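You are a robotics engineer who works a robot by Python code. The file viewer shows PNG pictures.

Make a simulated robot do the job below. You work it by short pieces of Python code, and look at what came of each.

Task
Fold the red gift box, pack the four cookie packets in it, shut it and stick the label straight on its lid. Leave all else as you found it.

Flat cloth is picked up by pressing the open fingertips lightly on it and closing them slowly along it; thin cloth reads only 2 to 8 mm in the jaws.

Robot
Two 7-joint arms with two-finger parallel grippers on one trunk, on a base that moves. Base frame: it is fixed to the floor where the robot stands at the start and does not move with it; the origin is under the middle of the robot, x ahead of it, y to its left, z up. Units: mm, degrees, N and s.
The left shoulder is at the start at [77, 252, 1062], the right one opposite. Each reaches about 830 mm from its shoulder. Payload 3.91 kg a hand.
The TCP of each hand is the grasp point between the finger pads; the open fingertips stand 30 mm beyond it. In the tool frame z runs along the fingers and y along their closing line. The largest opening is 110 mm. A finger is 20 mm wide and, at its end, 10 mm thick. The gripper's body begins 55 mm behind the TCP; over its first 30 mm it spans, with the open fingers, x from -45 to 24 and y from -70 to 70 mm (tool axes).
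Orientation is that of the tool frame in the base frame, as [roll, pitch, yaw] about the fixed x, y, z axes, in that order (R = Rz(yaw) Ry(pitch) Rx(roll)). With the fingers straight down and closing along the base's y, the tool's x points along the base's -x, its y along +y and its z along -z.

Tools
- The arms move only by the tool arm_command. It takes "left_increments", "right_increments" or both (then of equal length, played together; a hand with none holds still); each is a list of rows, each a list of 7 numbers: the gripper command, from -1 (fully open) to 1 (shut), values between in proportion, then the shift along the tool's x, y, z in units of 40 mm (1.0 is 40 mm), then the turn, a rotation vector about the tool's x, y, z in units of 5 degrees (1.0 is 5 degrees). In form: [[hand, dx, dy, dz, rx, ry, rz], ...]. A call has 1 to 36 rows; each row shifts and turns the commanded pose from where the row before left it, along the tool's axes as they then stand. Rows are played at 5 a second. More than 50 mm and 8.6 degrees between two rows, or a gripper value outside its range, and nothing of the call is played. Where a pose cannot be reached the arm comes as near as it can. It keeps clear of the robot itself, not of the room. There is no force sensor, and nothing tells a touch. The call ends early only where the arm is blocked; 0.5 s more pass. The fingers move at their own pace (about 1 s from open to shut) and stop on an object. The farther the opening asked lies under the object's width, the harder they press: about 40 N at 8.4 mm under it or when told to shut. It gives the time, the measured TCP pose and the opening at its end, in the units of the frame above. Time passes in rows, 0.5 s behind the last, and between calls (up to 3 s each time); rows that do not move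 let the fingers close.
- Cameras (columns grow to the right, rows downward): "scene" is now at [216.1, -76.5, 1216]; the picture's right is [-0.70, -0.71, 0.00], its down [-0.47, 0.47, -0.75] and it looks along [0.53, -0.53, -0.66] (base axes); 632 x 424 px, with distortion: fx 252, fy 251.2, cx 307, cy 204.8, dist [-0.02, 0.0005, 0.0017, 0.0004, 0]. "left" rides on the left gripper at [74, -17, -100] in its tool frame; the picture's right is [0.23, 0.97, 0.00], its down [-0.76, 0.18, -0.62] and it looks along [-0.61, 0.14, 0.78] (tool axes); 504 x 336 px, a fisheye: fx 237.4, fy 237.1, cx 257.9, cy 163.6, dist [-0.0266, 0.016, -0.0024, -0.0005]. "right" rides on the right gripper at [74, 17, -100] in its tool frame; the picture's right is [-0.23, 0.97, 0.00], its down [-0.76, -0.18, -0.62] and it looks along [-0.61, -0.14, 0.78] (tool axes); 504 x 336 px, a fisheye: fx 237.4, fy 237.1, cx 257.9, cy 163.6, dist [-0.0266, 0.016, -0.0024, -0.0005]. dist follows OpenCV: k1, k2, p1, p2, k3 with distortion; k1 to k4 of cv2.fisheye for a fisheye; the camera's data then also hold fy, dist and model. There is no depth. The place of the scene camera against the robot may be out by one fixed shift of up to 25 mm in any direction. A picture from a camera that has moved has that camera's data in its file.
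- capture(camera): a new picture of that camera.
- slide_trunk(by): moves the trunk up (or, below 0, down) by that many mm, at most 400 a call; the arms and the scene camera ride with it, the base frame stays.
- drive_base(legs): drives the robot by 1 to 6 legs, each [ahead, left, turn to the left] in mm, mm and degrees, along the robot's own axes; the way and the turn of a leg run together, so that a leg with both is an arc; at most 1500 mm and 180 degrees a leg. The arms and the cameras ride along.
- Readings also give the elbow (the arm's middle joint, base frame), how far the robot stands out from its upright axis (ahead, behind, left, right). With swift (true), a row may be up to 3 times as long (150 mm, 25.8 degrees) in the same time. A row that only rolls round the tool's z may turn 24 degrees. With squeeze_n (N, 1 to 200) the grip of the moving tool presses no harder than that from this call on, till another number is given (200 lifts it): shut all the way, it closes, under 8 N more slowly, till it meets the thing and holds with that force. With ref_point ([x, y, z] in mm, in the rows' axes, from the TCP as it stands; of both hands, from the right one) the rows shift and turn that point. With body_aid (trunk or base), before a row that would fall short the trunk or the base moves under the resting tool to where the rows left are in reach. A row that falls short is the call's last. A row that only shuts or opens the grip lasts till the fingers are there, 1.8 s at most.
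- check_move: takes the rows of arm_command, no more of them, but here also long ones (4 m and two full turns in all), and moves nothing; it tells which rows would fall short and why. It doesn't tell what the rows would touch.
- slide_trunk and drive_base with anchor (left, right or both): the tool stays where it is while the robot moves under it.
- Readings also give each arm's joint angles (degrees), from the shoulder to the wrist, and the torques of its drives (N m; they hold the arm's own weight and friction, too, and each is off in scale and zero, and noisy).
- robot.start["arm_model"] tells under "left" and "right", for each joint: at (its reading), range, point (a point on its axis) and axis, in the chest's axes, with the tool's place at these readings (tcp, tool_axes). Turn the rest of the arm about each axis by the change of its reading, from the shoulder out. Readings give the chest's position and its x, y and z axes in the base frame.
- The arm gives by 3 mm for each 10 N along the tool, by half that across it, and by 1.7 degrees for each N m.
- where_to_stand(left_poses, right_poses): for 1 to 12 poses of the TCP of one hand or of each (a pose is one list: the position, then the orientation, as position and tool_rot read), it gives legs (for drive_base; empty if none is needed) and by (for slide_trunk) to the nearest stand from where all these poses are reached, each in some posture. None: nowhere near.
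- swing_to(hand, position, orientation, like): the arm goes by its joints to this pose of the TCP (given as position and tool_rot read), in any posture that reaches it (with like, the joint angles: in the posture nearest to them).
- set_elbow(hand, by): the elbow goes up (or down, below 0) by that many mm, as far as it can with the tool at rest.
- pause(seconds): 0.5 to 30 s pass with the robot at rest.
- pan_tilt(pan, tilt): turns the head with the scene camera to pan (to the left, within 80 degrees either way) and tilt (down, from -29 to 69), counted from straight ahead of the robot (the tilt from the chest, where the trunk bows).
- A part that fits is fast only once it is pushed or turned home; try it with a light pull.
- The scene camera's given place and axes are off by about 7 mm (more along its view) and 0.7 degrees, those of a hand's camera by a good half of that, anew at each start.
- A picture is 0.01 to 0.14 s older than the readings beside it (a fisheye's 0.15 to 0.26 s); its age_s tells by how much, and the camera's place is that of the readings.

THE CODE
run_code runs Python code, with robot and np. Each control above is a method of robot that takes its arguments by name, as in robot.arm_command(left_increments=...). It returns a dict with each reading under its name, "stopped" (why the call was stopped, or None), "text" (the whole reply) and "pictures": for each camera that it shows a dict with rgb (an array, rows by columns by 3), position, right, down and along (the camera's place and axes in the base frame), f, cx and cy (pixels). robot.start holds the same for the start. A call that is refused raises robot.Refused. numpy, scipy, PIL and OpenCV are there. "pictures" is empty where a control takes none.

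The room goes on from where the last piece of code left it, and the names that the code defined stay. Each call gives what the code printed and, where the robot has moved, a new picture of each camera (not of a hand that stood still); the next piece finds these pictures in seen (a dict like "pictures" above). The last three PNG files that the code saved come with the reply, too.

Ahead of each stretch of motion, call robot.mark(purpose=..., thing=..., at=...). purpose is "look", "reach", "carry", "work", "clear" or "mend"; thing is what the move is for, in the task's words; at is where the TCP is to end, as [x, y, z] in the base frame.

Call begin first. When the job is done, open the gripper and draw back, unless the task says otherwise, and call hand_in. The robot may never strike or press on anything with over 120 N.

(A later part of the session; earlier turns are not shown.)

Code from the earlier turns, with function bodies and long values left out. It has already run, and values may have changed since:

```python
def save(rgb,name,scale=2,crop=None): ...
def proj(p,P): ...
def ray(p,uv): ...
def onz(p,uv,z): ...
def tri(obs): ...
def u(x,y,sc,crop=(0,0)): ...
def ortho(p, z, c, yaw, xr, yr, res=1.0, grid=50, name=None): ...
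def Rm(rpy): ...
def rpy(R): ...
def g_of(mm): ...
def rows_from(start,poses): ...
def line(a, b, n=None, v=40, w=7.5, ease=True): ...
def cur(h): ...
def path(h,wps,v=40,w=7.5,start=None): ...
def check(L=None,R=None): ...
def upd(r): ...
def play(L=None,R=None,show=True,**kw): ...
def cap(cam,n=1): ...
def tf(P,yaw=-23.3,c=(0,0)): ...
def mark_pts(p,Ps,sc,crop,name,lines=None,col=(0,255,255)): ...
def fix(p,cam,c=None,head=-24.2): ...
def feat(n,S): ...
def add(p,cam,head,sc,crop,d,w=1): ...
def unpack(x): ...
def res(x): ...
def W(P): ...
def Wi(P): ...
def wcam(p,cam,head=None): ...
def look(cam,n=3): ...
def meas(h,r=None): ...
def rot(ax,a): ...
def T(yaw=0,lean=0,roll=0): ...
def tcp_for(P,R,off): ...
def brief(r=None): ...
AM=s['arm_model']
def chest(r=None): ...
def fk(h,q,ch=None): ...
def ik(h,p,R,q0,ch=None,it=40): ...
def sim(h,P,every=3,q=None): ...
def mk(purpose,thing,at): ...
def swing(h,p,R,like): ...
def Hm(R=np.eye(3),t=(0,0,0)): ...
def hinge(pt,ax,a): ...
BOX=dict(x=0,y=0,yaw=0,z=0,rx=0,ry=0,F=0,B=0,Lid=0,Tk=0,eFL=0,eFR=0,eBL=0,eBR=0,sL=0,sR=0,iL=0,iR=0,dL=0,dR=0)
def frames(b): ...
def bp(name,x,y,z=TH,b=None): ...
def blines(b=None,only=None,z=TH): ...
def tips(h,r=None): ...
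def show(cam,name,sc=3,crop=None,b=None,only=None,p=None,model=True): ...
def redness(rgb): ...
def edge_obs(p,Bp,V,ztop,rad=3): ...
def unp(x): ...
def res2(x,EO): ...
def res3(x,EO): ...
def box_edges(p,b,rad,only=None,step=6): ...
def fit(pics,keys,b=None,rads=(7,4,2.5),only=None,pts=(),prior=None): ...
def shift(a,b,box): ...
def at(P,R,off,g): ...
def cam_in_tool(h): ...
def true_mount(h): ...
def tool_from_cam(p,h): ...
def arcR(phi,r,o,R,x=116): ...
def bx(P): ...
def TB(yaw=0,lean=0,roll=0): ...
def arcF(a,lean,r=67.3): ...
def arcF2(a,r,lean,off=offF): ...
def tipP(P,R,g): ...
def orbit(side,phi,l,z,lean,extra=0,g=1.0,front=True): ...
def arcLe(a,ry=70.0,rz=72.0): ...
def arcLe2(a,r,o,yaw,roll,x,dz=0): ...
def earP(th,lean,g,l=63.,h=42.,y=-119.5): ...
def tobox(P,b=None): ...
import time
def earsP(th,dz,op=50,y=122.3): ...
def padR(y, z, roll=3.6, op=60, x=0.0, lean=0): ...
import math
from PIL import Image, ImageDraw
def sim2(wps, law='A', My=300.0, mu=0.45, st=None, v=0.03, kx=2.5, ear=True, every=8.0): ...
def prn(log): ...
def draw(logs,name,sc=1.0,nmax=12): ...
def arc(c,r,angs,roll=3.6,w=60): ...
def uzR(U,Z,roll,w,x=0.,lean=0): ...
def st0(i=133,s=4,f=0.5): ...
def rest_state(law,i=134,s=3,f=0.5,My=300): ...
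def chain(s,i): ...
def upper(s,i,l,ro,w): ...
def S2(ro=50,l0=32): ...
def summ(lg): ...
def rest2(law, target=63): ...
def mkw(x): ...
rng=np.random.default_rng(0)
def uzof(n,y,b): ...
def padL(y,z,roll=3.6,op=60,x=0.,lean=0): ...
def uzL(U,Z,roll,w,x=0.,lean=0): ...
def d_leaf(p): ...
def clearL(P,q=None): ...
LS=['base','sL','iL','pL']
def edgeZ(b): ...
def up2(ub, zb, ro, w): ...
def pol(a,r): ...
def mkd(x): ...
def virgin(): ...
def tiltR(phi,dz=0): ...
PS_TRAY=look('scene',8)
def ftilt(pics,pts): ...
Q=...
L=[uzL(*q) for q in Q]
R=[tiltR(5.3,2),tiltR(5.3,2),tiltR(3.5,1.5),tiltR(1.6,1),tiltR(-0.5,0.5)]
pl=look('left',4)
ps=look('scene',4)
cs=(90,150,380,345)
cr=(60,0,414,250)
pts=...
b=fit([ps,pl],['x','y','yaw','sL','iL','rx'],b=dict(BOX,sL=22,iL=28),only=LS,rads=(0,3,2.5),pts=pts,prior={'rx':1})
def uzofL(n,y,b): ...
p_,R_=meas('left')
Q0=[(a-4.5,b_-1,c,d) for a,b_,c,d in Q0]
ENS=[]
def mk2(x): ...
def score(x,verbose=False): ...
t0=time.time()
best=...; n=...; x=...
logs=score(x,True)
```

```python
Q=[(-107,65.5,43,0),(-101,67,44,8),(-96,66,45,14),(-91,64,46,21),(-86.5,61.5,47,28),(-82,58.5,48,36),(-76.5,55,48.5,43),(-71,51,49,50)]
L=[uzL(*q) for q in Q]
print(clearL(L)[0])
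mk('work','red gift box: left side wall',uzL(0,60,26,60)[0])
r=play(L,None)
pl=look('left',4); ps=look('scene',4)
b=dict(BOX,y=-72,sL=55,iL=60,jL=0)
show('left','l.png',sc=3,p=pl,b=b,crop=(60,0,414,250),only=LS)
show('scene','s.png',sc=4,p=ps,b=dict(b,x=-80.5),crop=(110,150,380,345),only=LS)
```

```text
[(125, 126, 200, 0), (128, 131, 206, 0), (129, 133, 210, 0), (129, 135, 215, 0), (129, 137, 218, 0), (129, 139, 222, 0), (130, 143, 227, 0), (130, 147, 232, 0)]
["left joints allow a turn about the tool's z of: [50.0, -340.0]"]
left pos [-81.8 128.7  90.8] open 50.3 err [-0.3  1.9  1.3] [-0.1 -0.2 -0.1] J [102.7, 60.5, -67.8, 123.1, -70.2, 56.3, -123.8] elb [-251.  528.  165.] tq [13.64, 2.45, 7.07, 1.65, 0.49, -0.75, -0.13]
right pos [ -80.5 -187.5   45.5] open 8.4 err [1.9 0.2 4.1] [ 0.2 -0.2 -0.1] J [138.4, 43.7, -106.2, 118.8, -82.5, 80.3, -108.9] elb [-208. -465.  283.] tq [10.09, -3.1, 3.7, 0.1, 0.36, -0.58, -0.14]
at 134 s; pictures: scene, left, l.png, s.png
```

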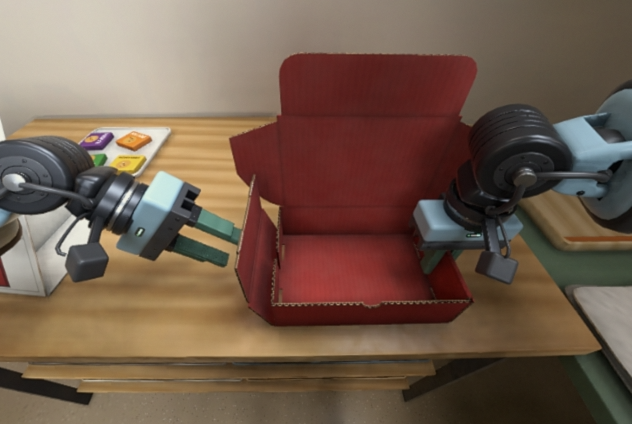

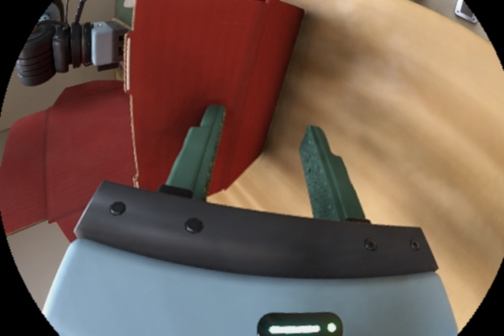

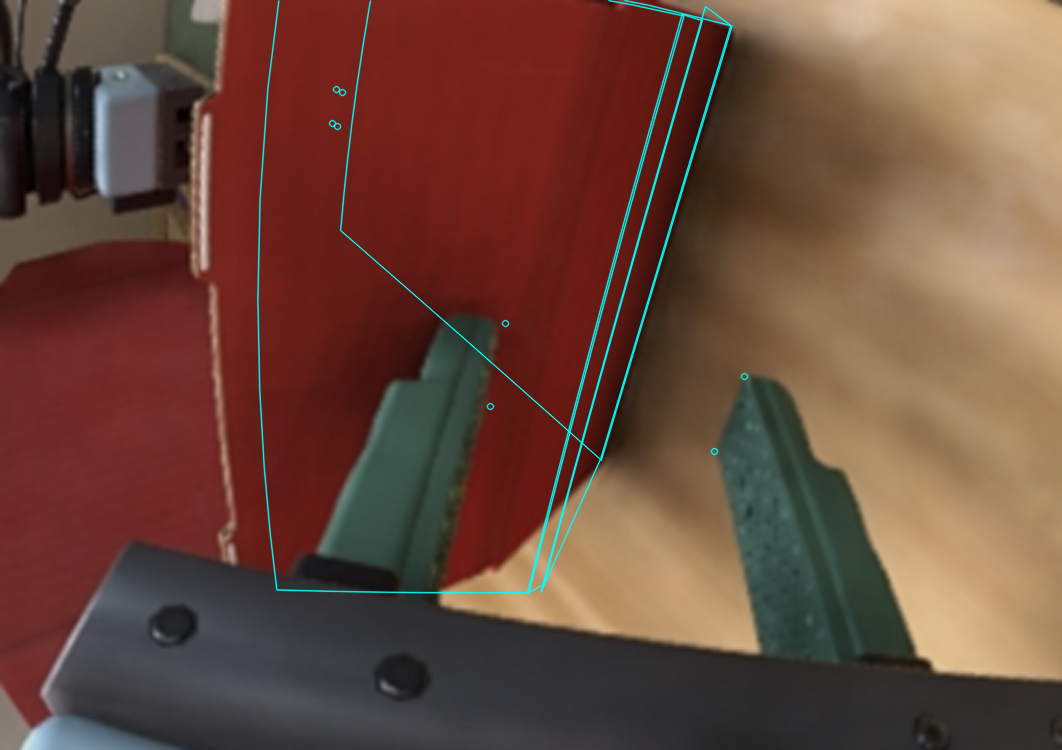

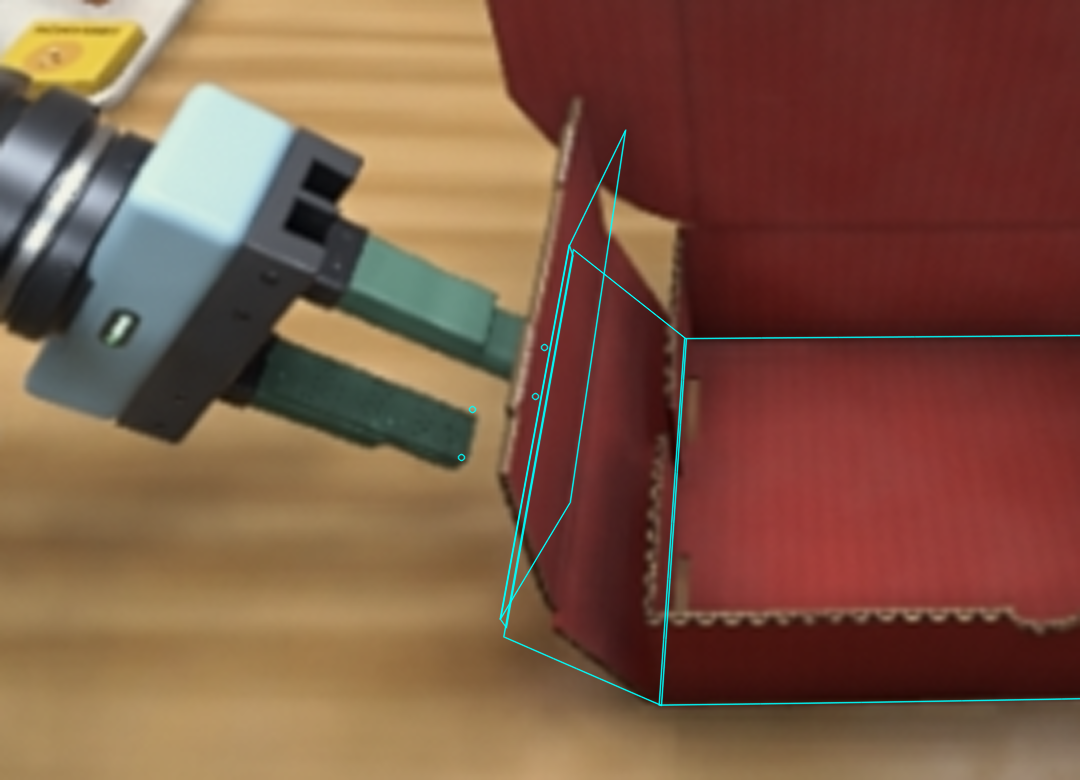

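```python
Q=[(-64,50,49,55),(-57,50,49,60),(-49,53,47.5,60),(-41,56,46,60),(-32,59,43,60),(-22,61,40,60),(-11,61,36.5,60),(-1,60.5,32,60),(1,60,26,60)]
for law,mu,kb,st in [ENS[1],ENS[2],ENS[4]]:
    lg,_=sim2([Q0[-1],(-101,67,44,8),(-91,64,46,21),(-82,58.5,48,36),(-71,51,49,50)]+Q,law,mu=mu,st=st,v=0.06,kb=kb,My=240)
    print([(round(e['s']),round(e['i1']+e['i2']),e['info'][-1][5:]) for e in lg if e['end'] and e['k']>3])
L=[uzL(*q) for q in Q]
r=play(L,None)
pl=look('left',4); ps=look('scene',4)
b=dict(BOX,y=-72,sL=90,iL=80,jL=0)
show('left','l.png',sc=3,p=pl,b=b,crop=(60,0,414,250),only=['sL','iL','pL','F'])
show('scene','s.png',sc=4,p=ps,b=dict(b,x=-80.5),crop=(140,150,410,345),only=LS+['F'])
```

```text
[(63, 34, '23:4.0'), (69, 32, '23:4.2'), (76, 29, '24:3.6'), (81, 31, '25:3.7'), (84, 34, '28:3.7'), (88, 40, '32:3.9'), (90, 48, '37:3.9'), (92, 60, '34:4.7'), (88, 76, '48:3.1'), (90, 81, '48:3.4')]
[(65, 26, '22:3.5'), (71, 25, '21:3.6'), (78, 22, '22:2.9'), (83, 22, '24:2.9'), (87, 25, '26:3.0'), (92, 28, '28:3.5'), (92, 44, '35:4.0'), (92, 59, '33:4.8'), (92, 72, '44:3.6'), (92, 80, '47:3.5')]
[(66, 22, '21:3.7'), (73, 21, '21:3.7'), (79, 19, '22:3.1'), (84, 20, '23:3.0'), (88, 22, '26:3.0'), (92, 27, '28:4.6'), (92, 43, '35:5.2'), (93, 57, '33:6.4'), (92, 71, '43:4.9'), (92, 79, '47:4.8')]
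["left joints allow a turn about the tool's z of: [70.0, -270.0]"]
left pos [-80.1  40.8 101.8] open 61.6 err [1.4 6.1 1.7] [1.2 0.  0.5] J [120.2, 35.3, -78.1, 116.8, -84.0, 75.6, -96.4] elb [-145.  416.  215.] tq [16.32, -4.39, 7.75, 0.64, 0.4, -2.9, -0.04]
right pos [ -80.6 -187.6   45.4] open 8.4 err [1.8 0.1 4. ] [ 0.2 -0.2 -0.1] J [138.2, 43.9, -106.3, 118.9, -82.6, 80.2, -109.0] elb [-209. -465.  282.] tq [10.69, -3.45, 4.22, 0.71, 0.49, -1.26, -0.08]
at 136 s; pictures: scene, left, l.png, s.png
```

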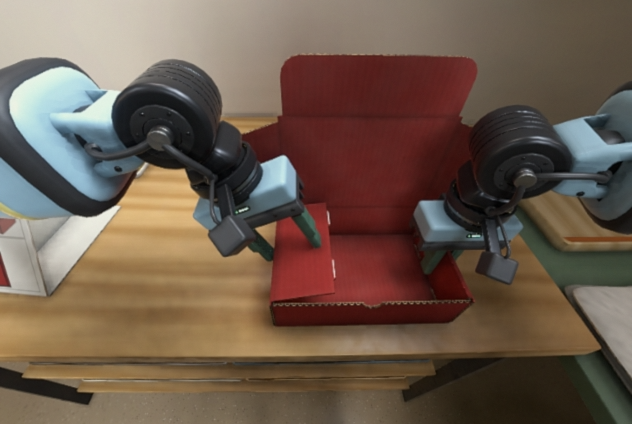

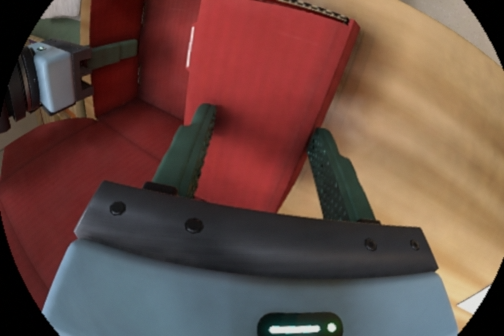

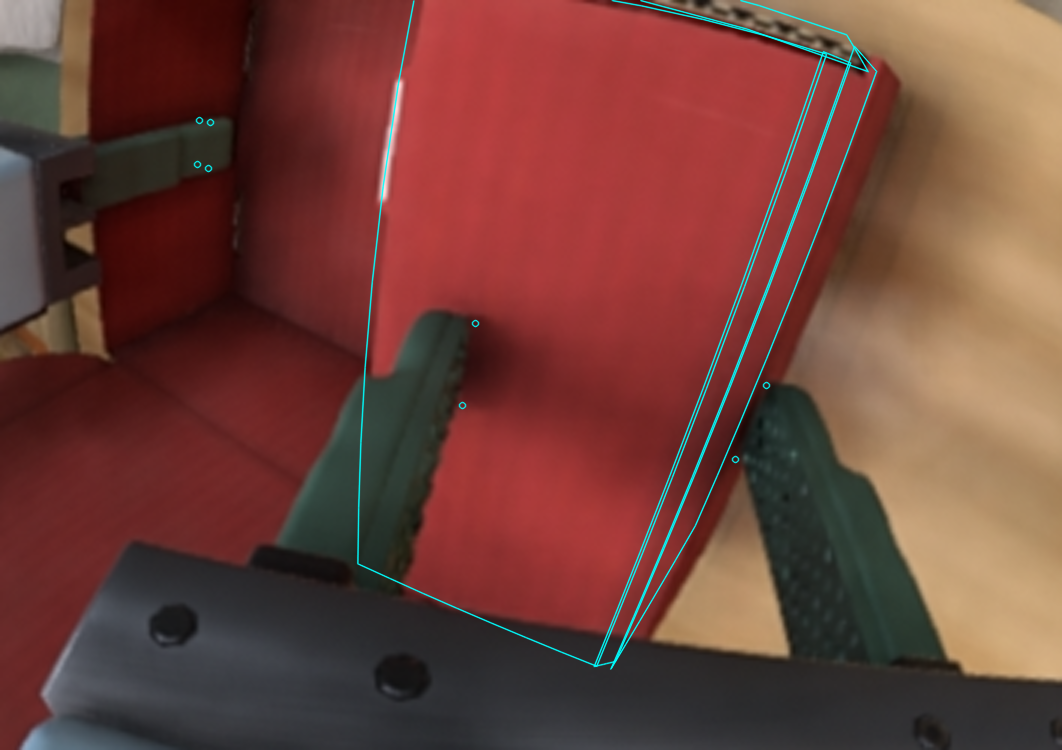

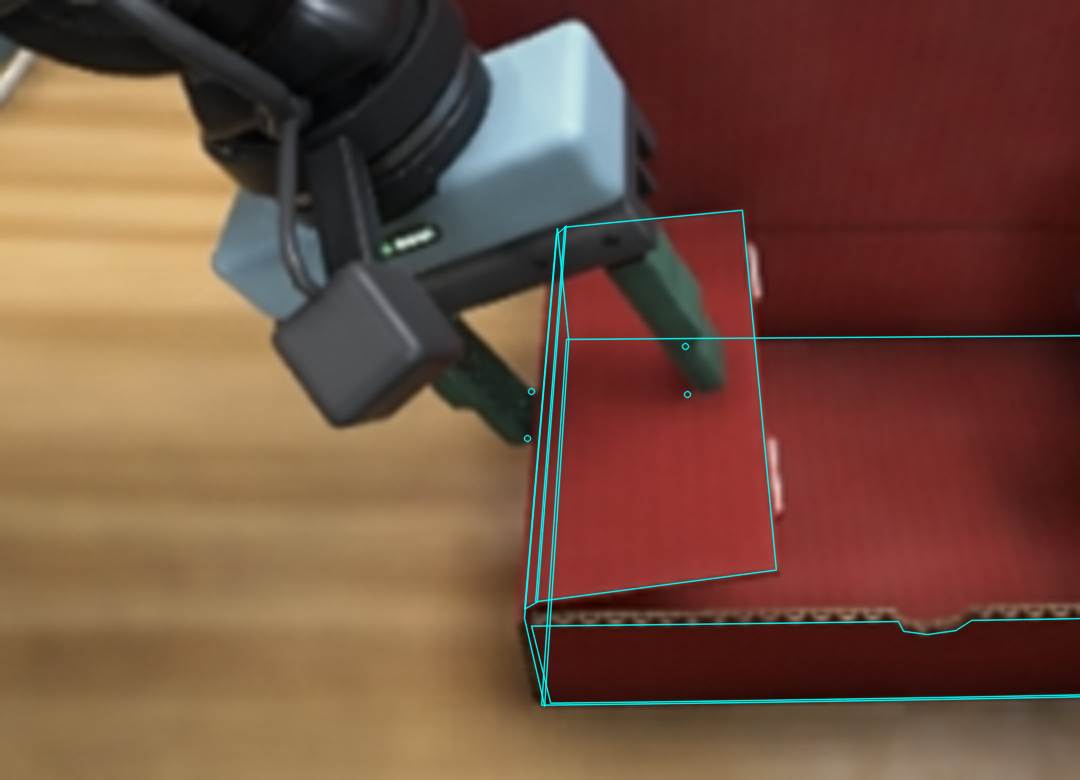

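```python
BOX.update(y=-70.3)
Q=[(1,60,19.5,60),(1,59,13,60),(1,57,6.5,60),(0.5,53,0,55),(0.5,47,0,49),(0.5,41,0,42)]
L=[uzL(*q) for q in Q]
mk('work','red gift box: left inner panel',uzL(0,15,0,8)[0])
r=play(L,None)
pl=look('left',4); ps=look('scene',4)
b=dict(BOX,sL=90,iL=136,jL=0)
show('left','l.png',sc=3,p=pl,b=b,crop=(60,0,414,250),only=['sL','iL','pL','F'])
show('scene','s.png',sc=4,p=ps,b=dict(b,x=-80.5),crop=(160,150,430,345),model=False)
```

```text
["left joints allow a turn about the tool's z of: [80.0, -280.0]"]
left pos [-80.9  34.4  74.6] open 43.0 err [0.6 3.2 3.6] [ 0.2 -0.4  0.2] J [126.8, 21.3, -87.5, 108.2, -84.9, 92.9, -90.9] elb [-116.  338.  246.] tq [14.79, -1.6, 6.77, 0.09, 0.05, -1.56, 0.02]
right pos [ -80.6 -187.9   45.4] open 8.4 err [ 1.8 -0.2  4. ] [ 0.2 -0.3 -0.2] J [138.2, 43.8, -106.3, 118.8, -82.6, 80.2, -108.9] elb [-210. -465.  282.] tq [10.13, -3.69, 3.98, 0.43, 0.51, -0.86, -0.17]
at 137 s; pictures: scene, left, l.png, s.png
```

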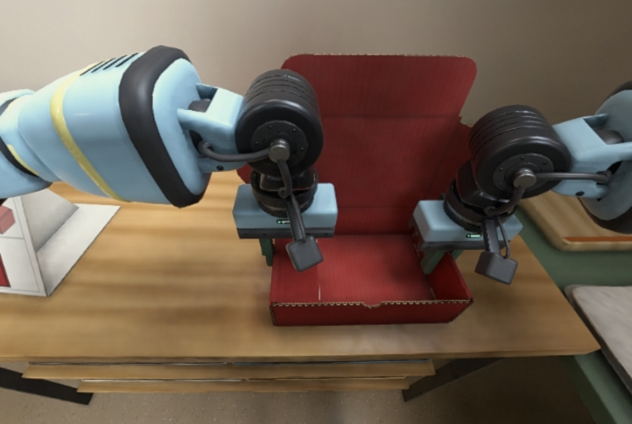

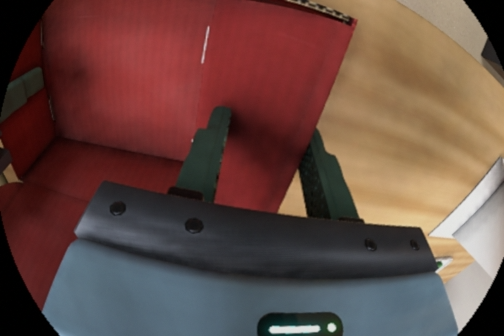

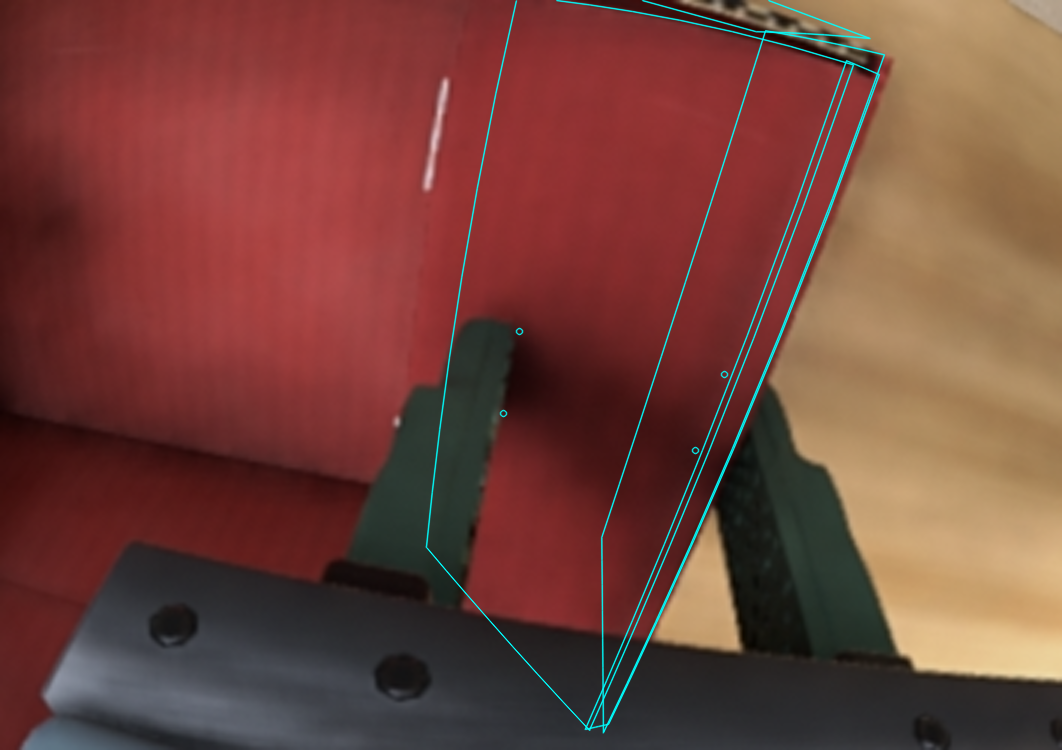

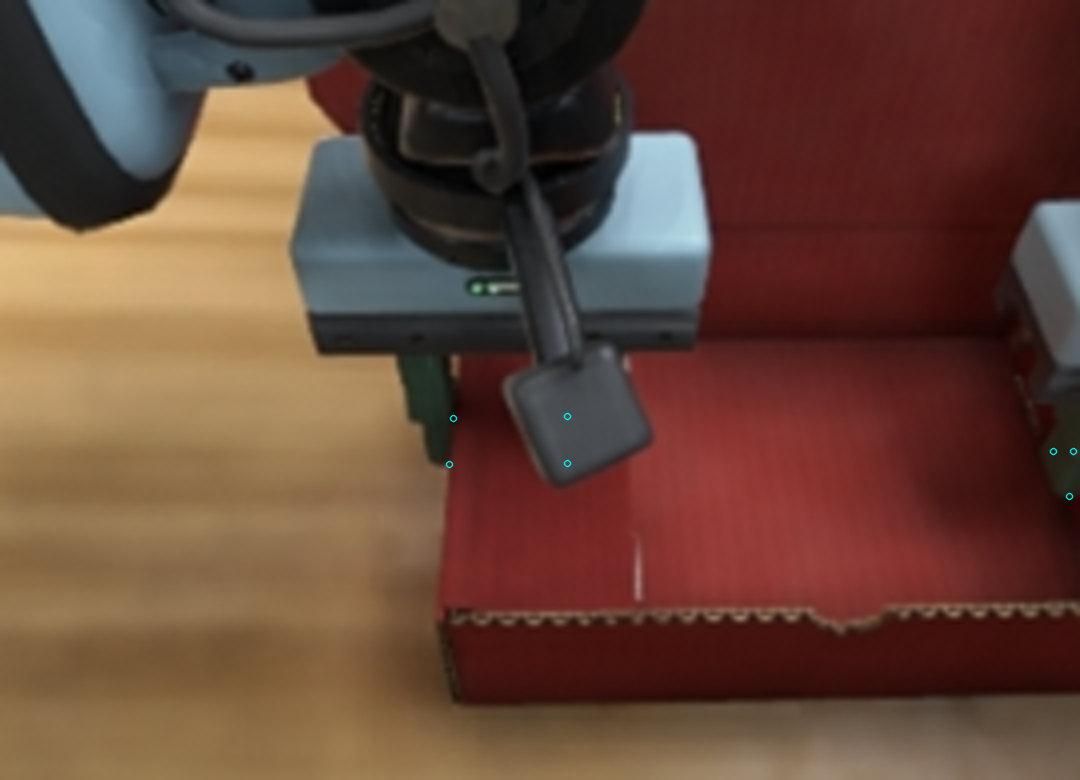

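```python
Q=[(0,34,0,34),(0,28,0,26),(-0.5,23,0,19),(-1,19,0,13),(-1.5,16,0,9),(-2,14,0,9)]
L=[uzL(*q) for q in Q]
p,R_,g=L[-1]; L+=[(p+[0,0,-0.5],R_,1.0),(p+[0,0,-1],R_,1.0),(p+[0,0,-1.5],R_,1.0),(p+[0,0,-1.5],R_,1.0)]
r=play(L,None,squeeze_n=25)
pl=look('left',4); ps=look('scene',4); pr=look('right',4)
show('left','l.png',sc=4,p=pl,crop=(150,0,400,200),model=False)
show('scene','s.png',sc=4,p=ps,crop=(220,170,500,345),model=False)
show('right','r.png',sc=3,p=pr,crop=(150,0,504,220),model=False)
```

```text
["left joints allow a turn about the tool's z of: [80.0, -260.0]"]
left pos [-80.4  46.8  54.9] open 23.3 err [ 1.1 -3.4 12.4] [-1.8 -0.4 -0.2] J [124.6, 24.7, -89.0, 110.9, -87.4, 89.3, -92.3] elb [-121.  358.  235.] tq [8.33, 4.37, -2.78, 0.32, -0.09, 2.87, -0.22]
right pos [ -80.8 -187.3   45.4] open 8.4 err [1.6 0.4 4. ] [ 0.3 -0.3 -0. ] J [137.9, 43.5, -106.5, 118.6, -82.9, 80.0, -108.8] elb [-206. -463.  286.] tq [10.18, -1.55, 2.92, 0.53, 0.54, 0.22, -0.15]
at 139 s; pictures: scene, left, l.png, s.png, r.png
```

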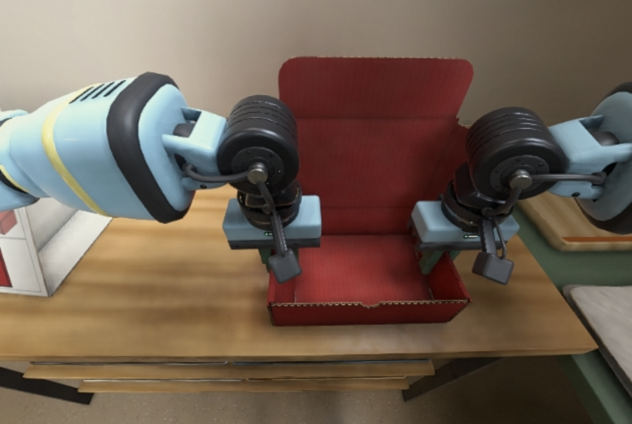

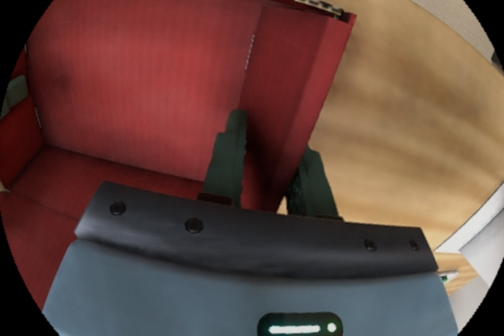

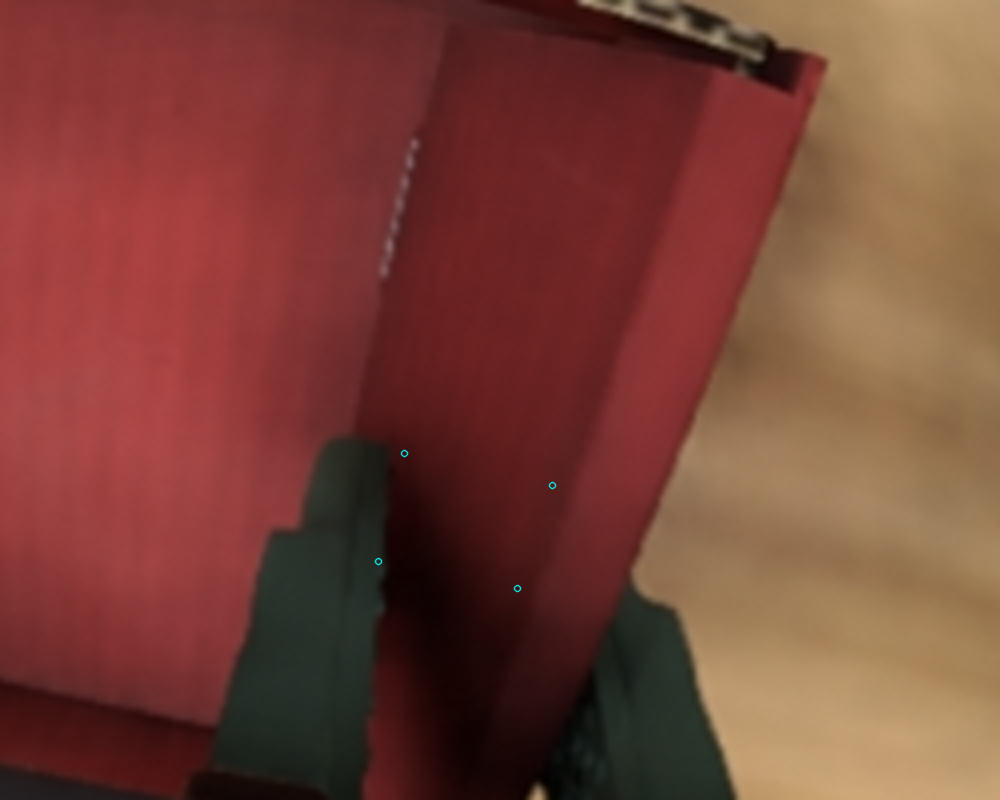

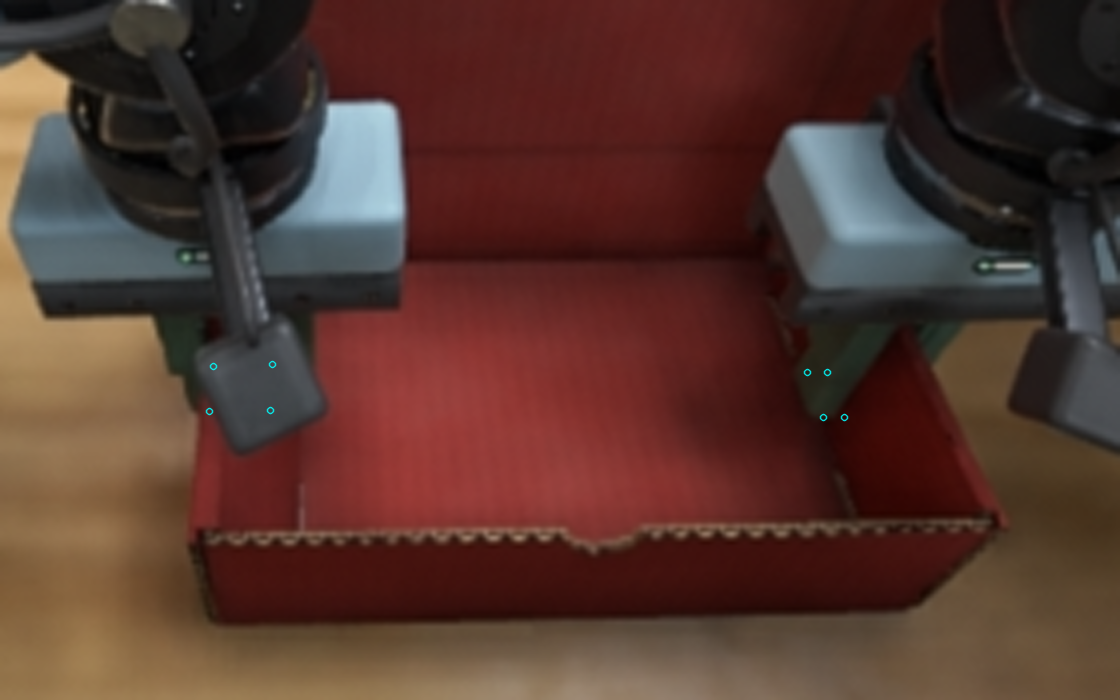

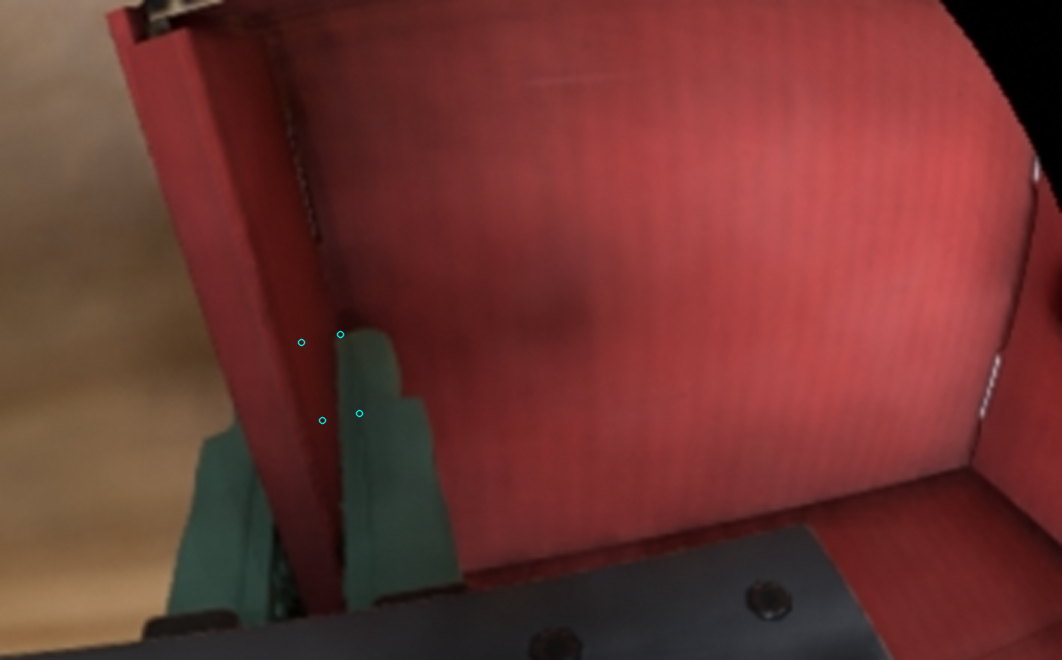

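```python
p,R_,g=cur('left')
L=[(p+[0,-1,5],R_,1.0),(p+[0,-1.5,10],R_,1.0),(p+[0,-1,13],R_,1.0),(p+[0,0,14],R_,1.0),(p+[0,0,14],R_,1.0),(p+[0,0,14],R_,1.0)]
mk('mend','red gift box: left inner panel',L[-1][0])
r=play(L,None)
pl=look('left',4); ps=look('scene',4); pr=look('right',4)
show('left','l.png',sc=4,p=pl,crop=(150,0,400,200),model=False)
show('scene','s.png',sc=4,p=ps,crop=(220,170,500,345),model=False)
show('right','r.png',sc=6,p=pr,crop=(384,20,504,200),model=False)
```

```text
["left joints allow a turn about the tool's z of: [80.0, -260.0]"]
left pos [-80.8  50.7  58.1] open 17.6 err [0.7 0.5 1.6] [-0.9  0.1 -0.1] J [124.9, 24.8, -88.9, 110.8, -86.7, 90.4, -92.3] elb [-122.  358.  244.] tq [17.12, 0.31, 7.07, -0.48, -0.15, 0.71, -0.03]
right pos [ -81.9 -185.2   45.8] open 8.4 err [0.5 2.5 4.4] [ 0.4 -0.3 -0. ] J [137.8, 43.6, -106.4, 118.8, -82.9, 79.8, -108.7] elb [-206. -463.  286.] tq [10.99, -0.18, 2.6, -1.43, -0.4, 0.8, -0.06]
at 141 s; pictures: scene, left, l.png, s.png, r.png
```

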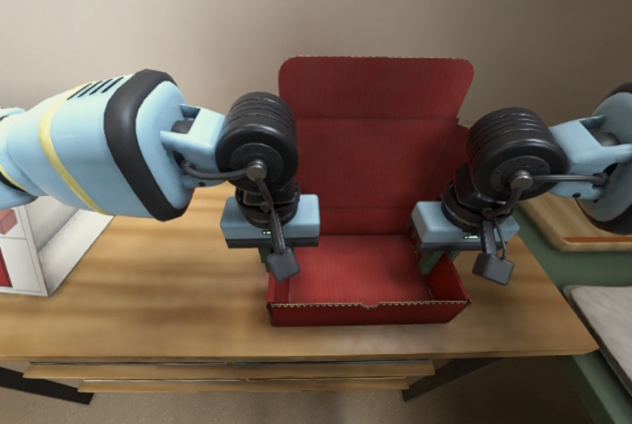

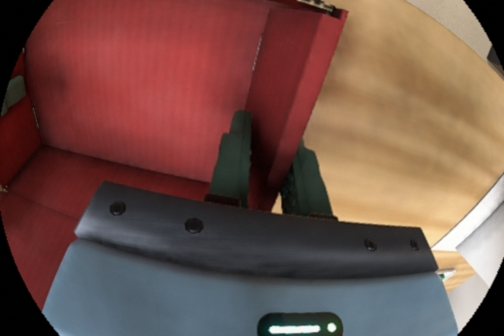

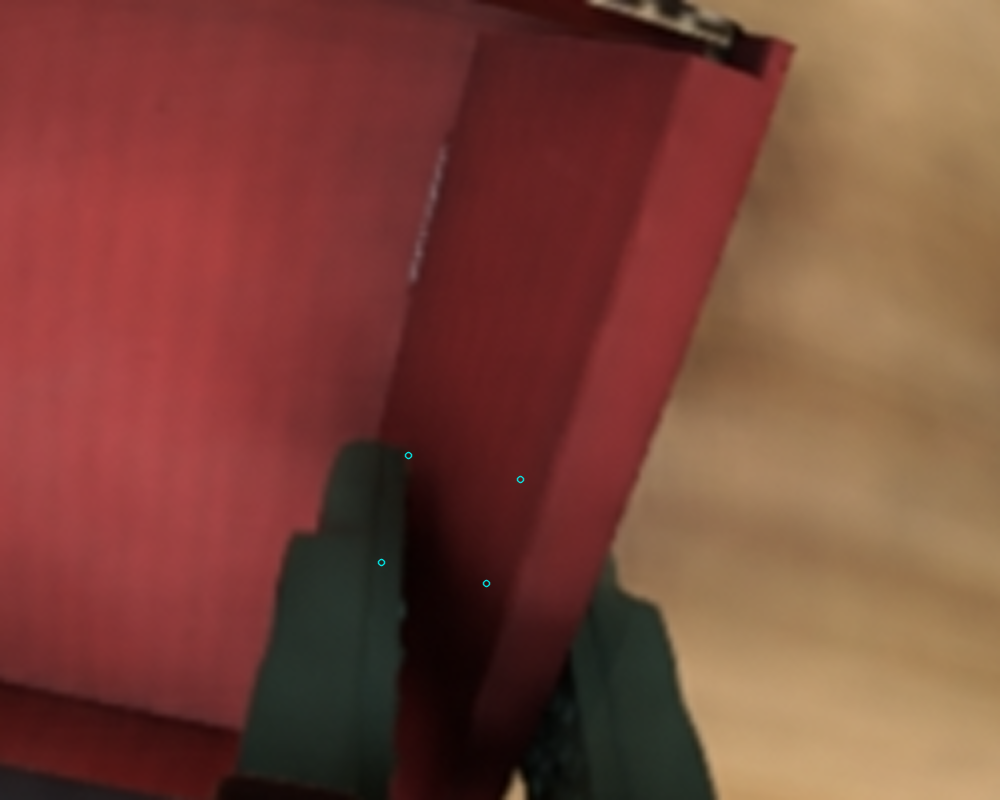

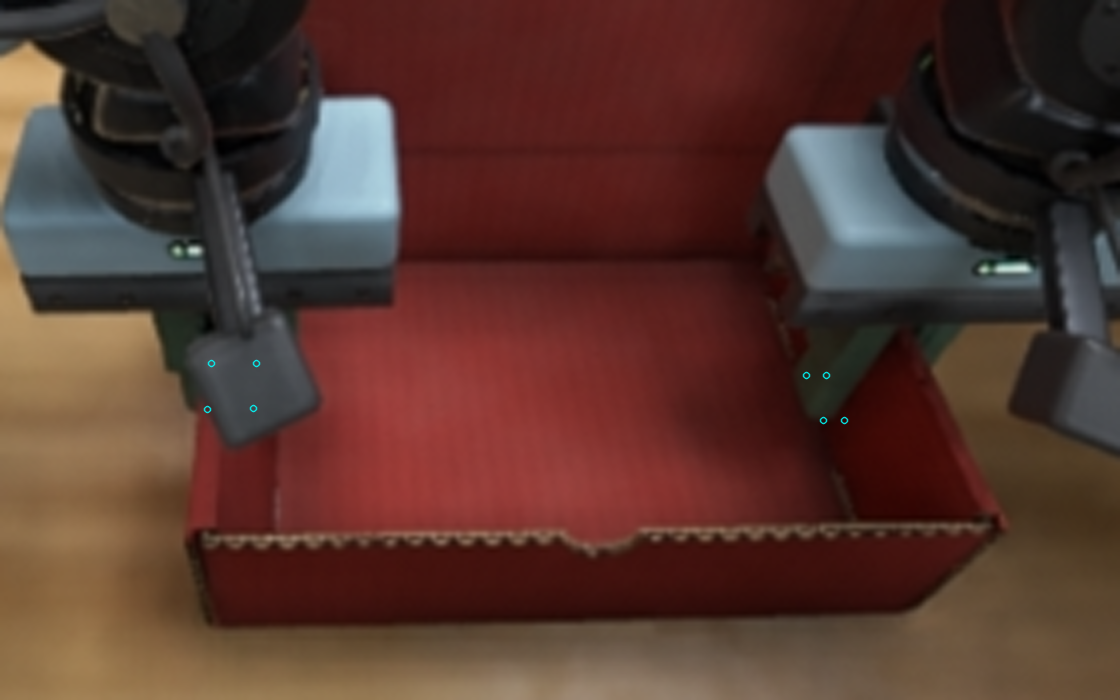

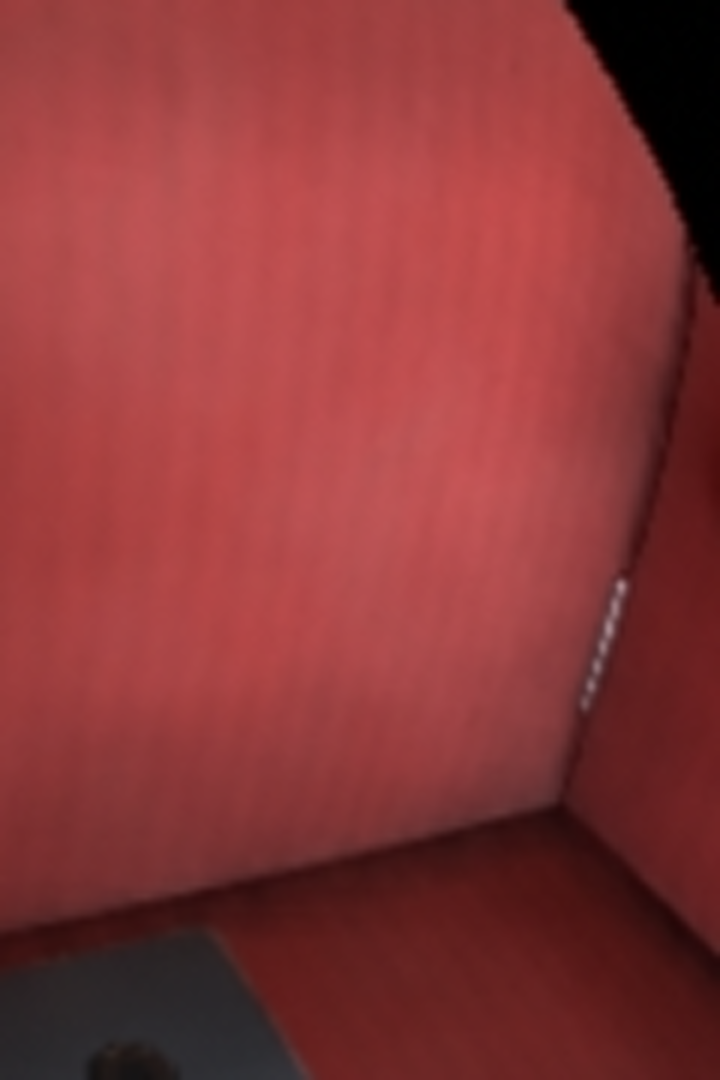

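```python
p,R_,g=cur('left')
L=[(p+[0,0,0.7],R_,1.0),(p+[0,0,1],R_,1.0),(p+[0,0,1],R_,1.0),(p+[0,0,1],R_,1.0)]
mk('work','red gift box: left inner panel',L[-1][0])
r=play(L,None,squeeze_n=200)
pl=look('left',4); ps=look('scene',4); pr=look('right',4)
show('left','l.png',sc=4,p=pl,crop=(150,0,400,200),model=False)
show('scene','s.png',sc=4,p=ps,crop=(220,170,500,345),model=False)
show('right','r.png',sc=6,p=pr,crop=(384,20,504,200),model=False)
```

```text
["left joints allow a turn about the tool's z of: [80.0, -260.0]"]
left pos [-79.9  53.5  58.6] open 8.4 err [1.6 3.3 1.1] [0.2 0.1 0.1] J [125.2, 24.6, -89.1, 110.7, -86.6, 91.3, -92.0] elb [-121.  360.  240.] tq [18.43, -1.22, 8.0, -0.6, -0.17, -0.73, -0.15]
right pos [ -80.6 -186.3   46.4] open 8.4 err [1.8 1.4 5. ] [ 0.3 -0.3 -0. ] J [137.9, 43.6, -106.5, 118.8, -82.9, 79.9, -108.7] elb [-206. -463.  286.] tq [10.76, -0.4, 2.93, -1.11, -0.19, 0.32, -0.11]
at 142 s; pictures: scene, left, l.png, s.png, r.png
```

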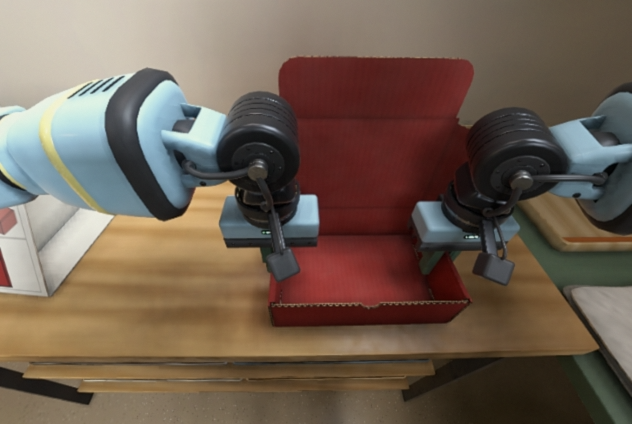

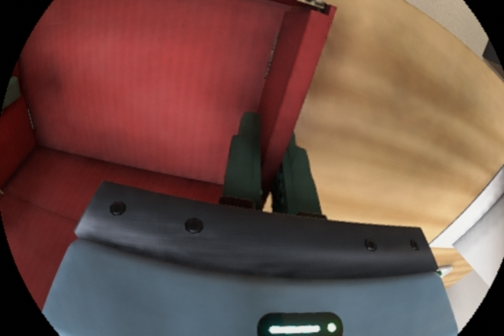

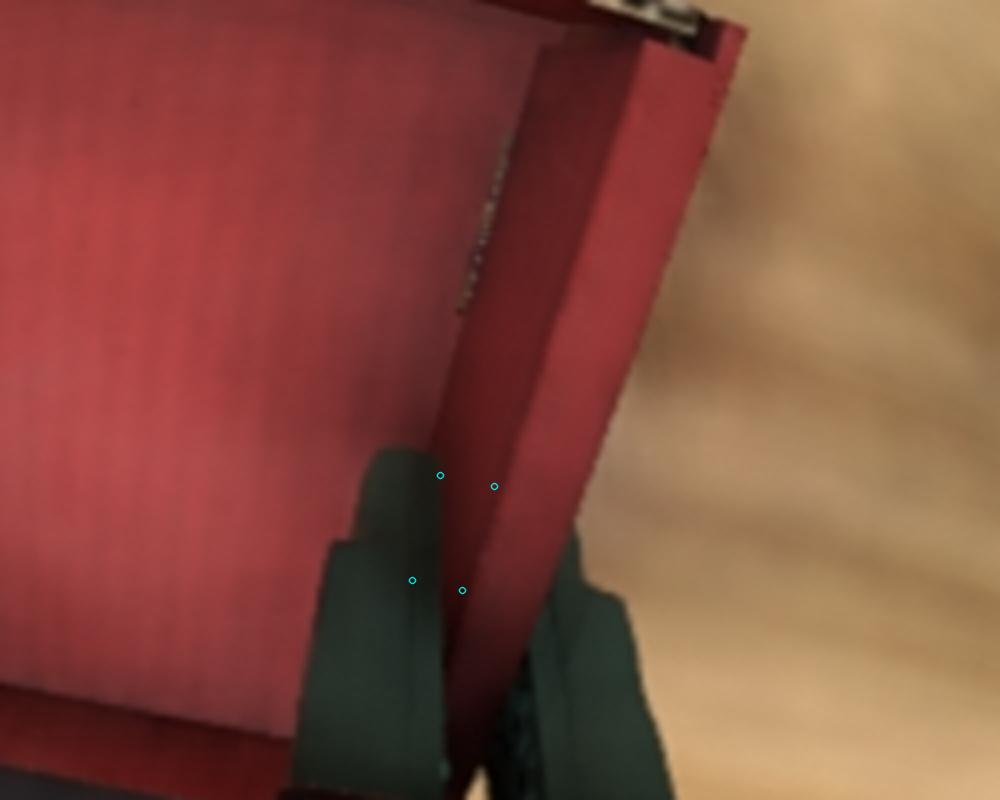

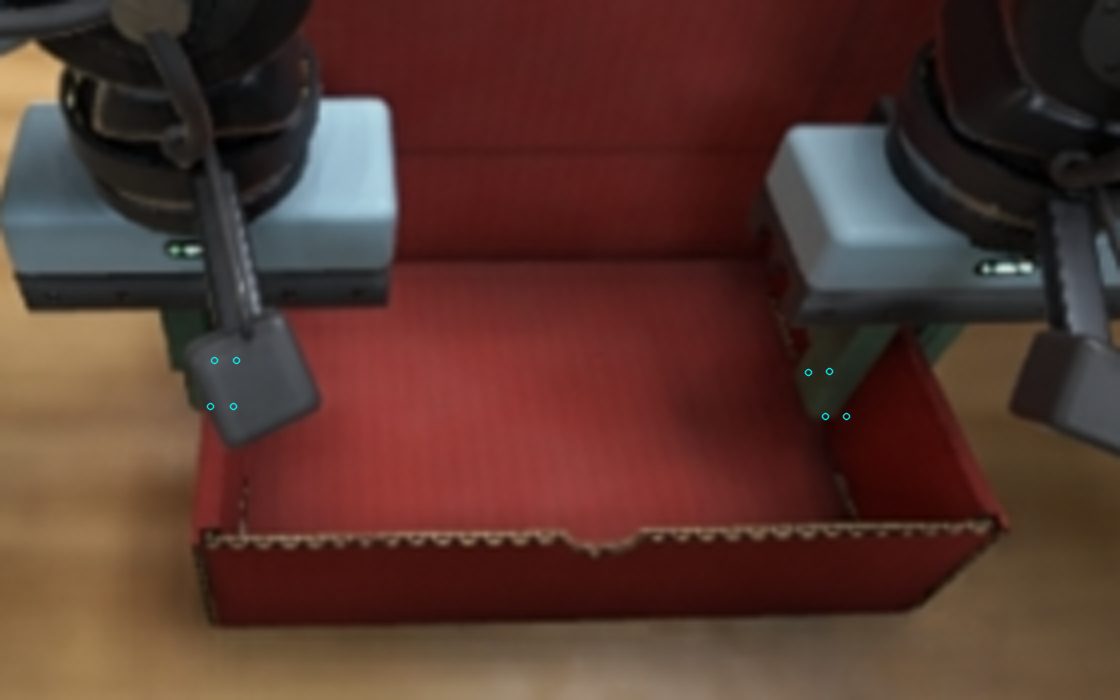

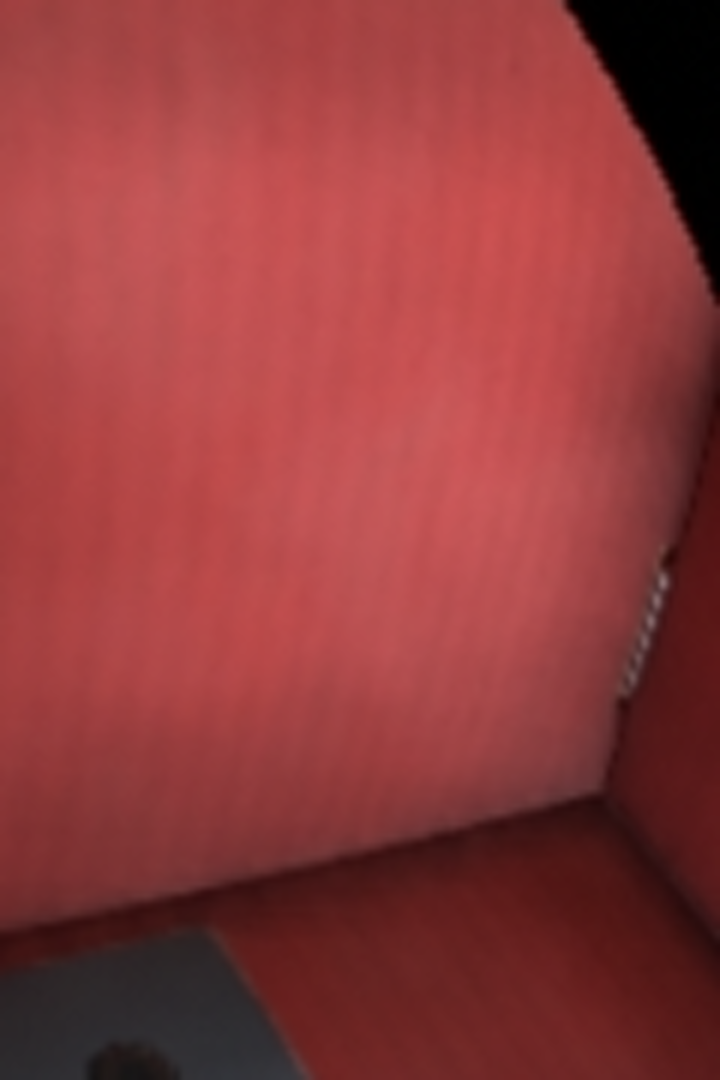

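```python
Image.fromarray(PS_TRAY['rgb'][110:200,30:190]).resize((1440,810),Image.BICUBIC).save('t.png')
ortho(PS_TRAY,22,(0,0),0,(120,460),(330,700),0.4,50,'o.png')
print(AM['left'])
```

```text
{'at': [126.89, 5.89, -67.51, 95.02, -82.91, 112.37, -88.55], 'range': [[-66.0, 170.0], [-23.0, 147.0], [-147.0, 147.0], [2.0, 144.0], [-164.0, 164.0], [-115.0, 115.0], [-172.0, 172.0]], 'point': [[20.0, 182.0, 0.0], [20.0, 252.0, 0.0], [99.4, 262.2, 59.6], [280.2, 258.6, 209.6], [281.6, 168.4, 258.8], [235.1, -24.8, 323.4], [264.4, -24.8, 276.9]], 'axis': [[0.0, -1.0, 0.0], [-0.6003, 0.0, 0.7998], [-0.7956, -0.1026, -0.5971], [0.586, -0.3805, -0.7154], [0.2228, 0.9245, -0.3093], [0.8454, -0.0253, 0.5335], [-0.5337, -0.0001, 0.8457]], 'slides': [False, False, False, False, False, False, False], 'tcp': [336.5, -24.8, 162.7], 'tool_axes': [[-0.8457, 0.0, -0.5337], [0.0, 1.0, 0.0001], [0.5337, 0.0001, -0.8457]]}
at 142 s; pictures: t.png, o.png
```

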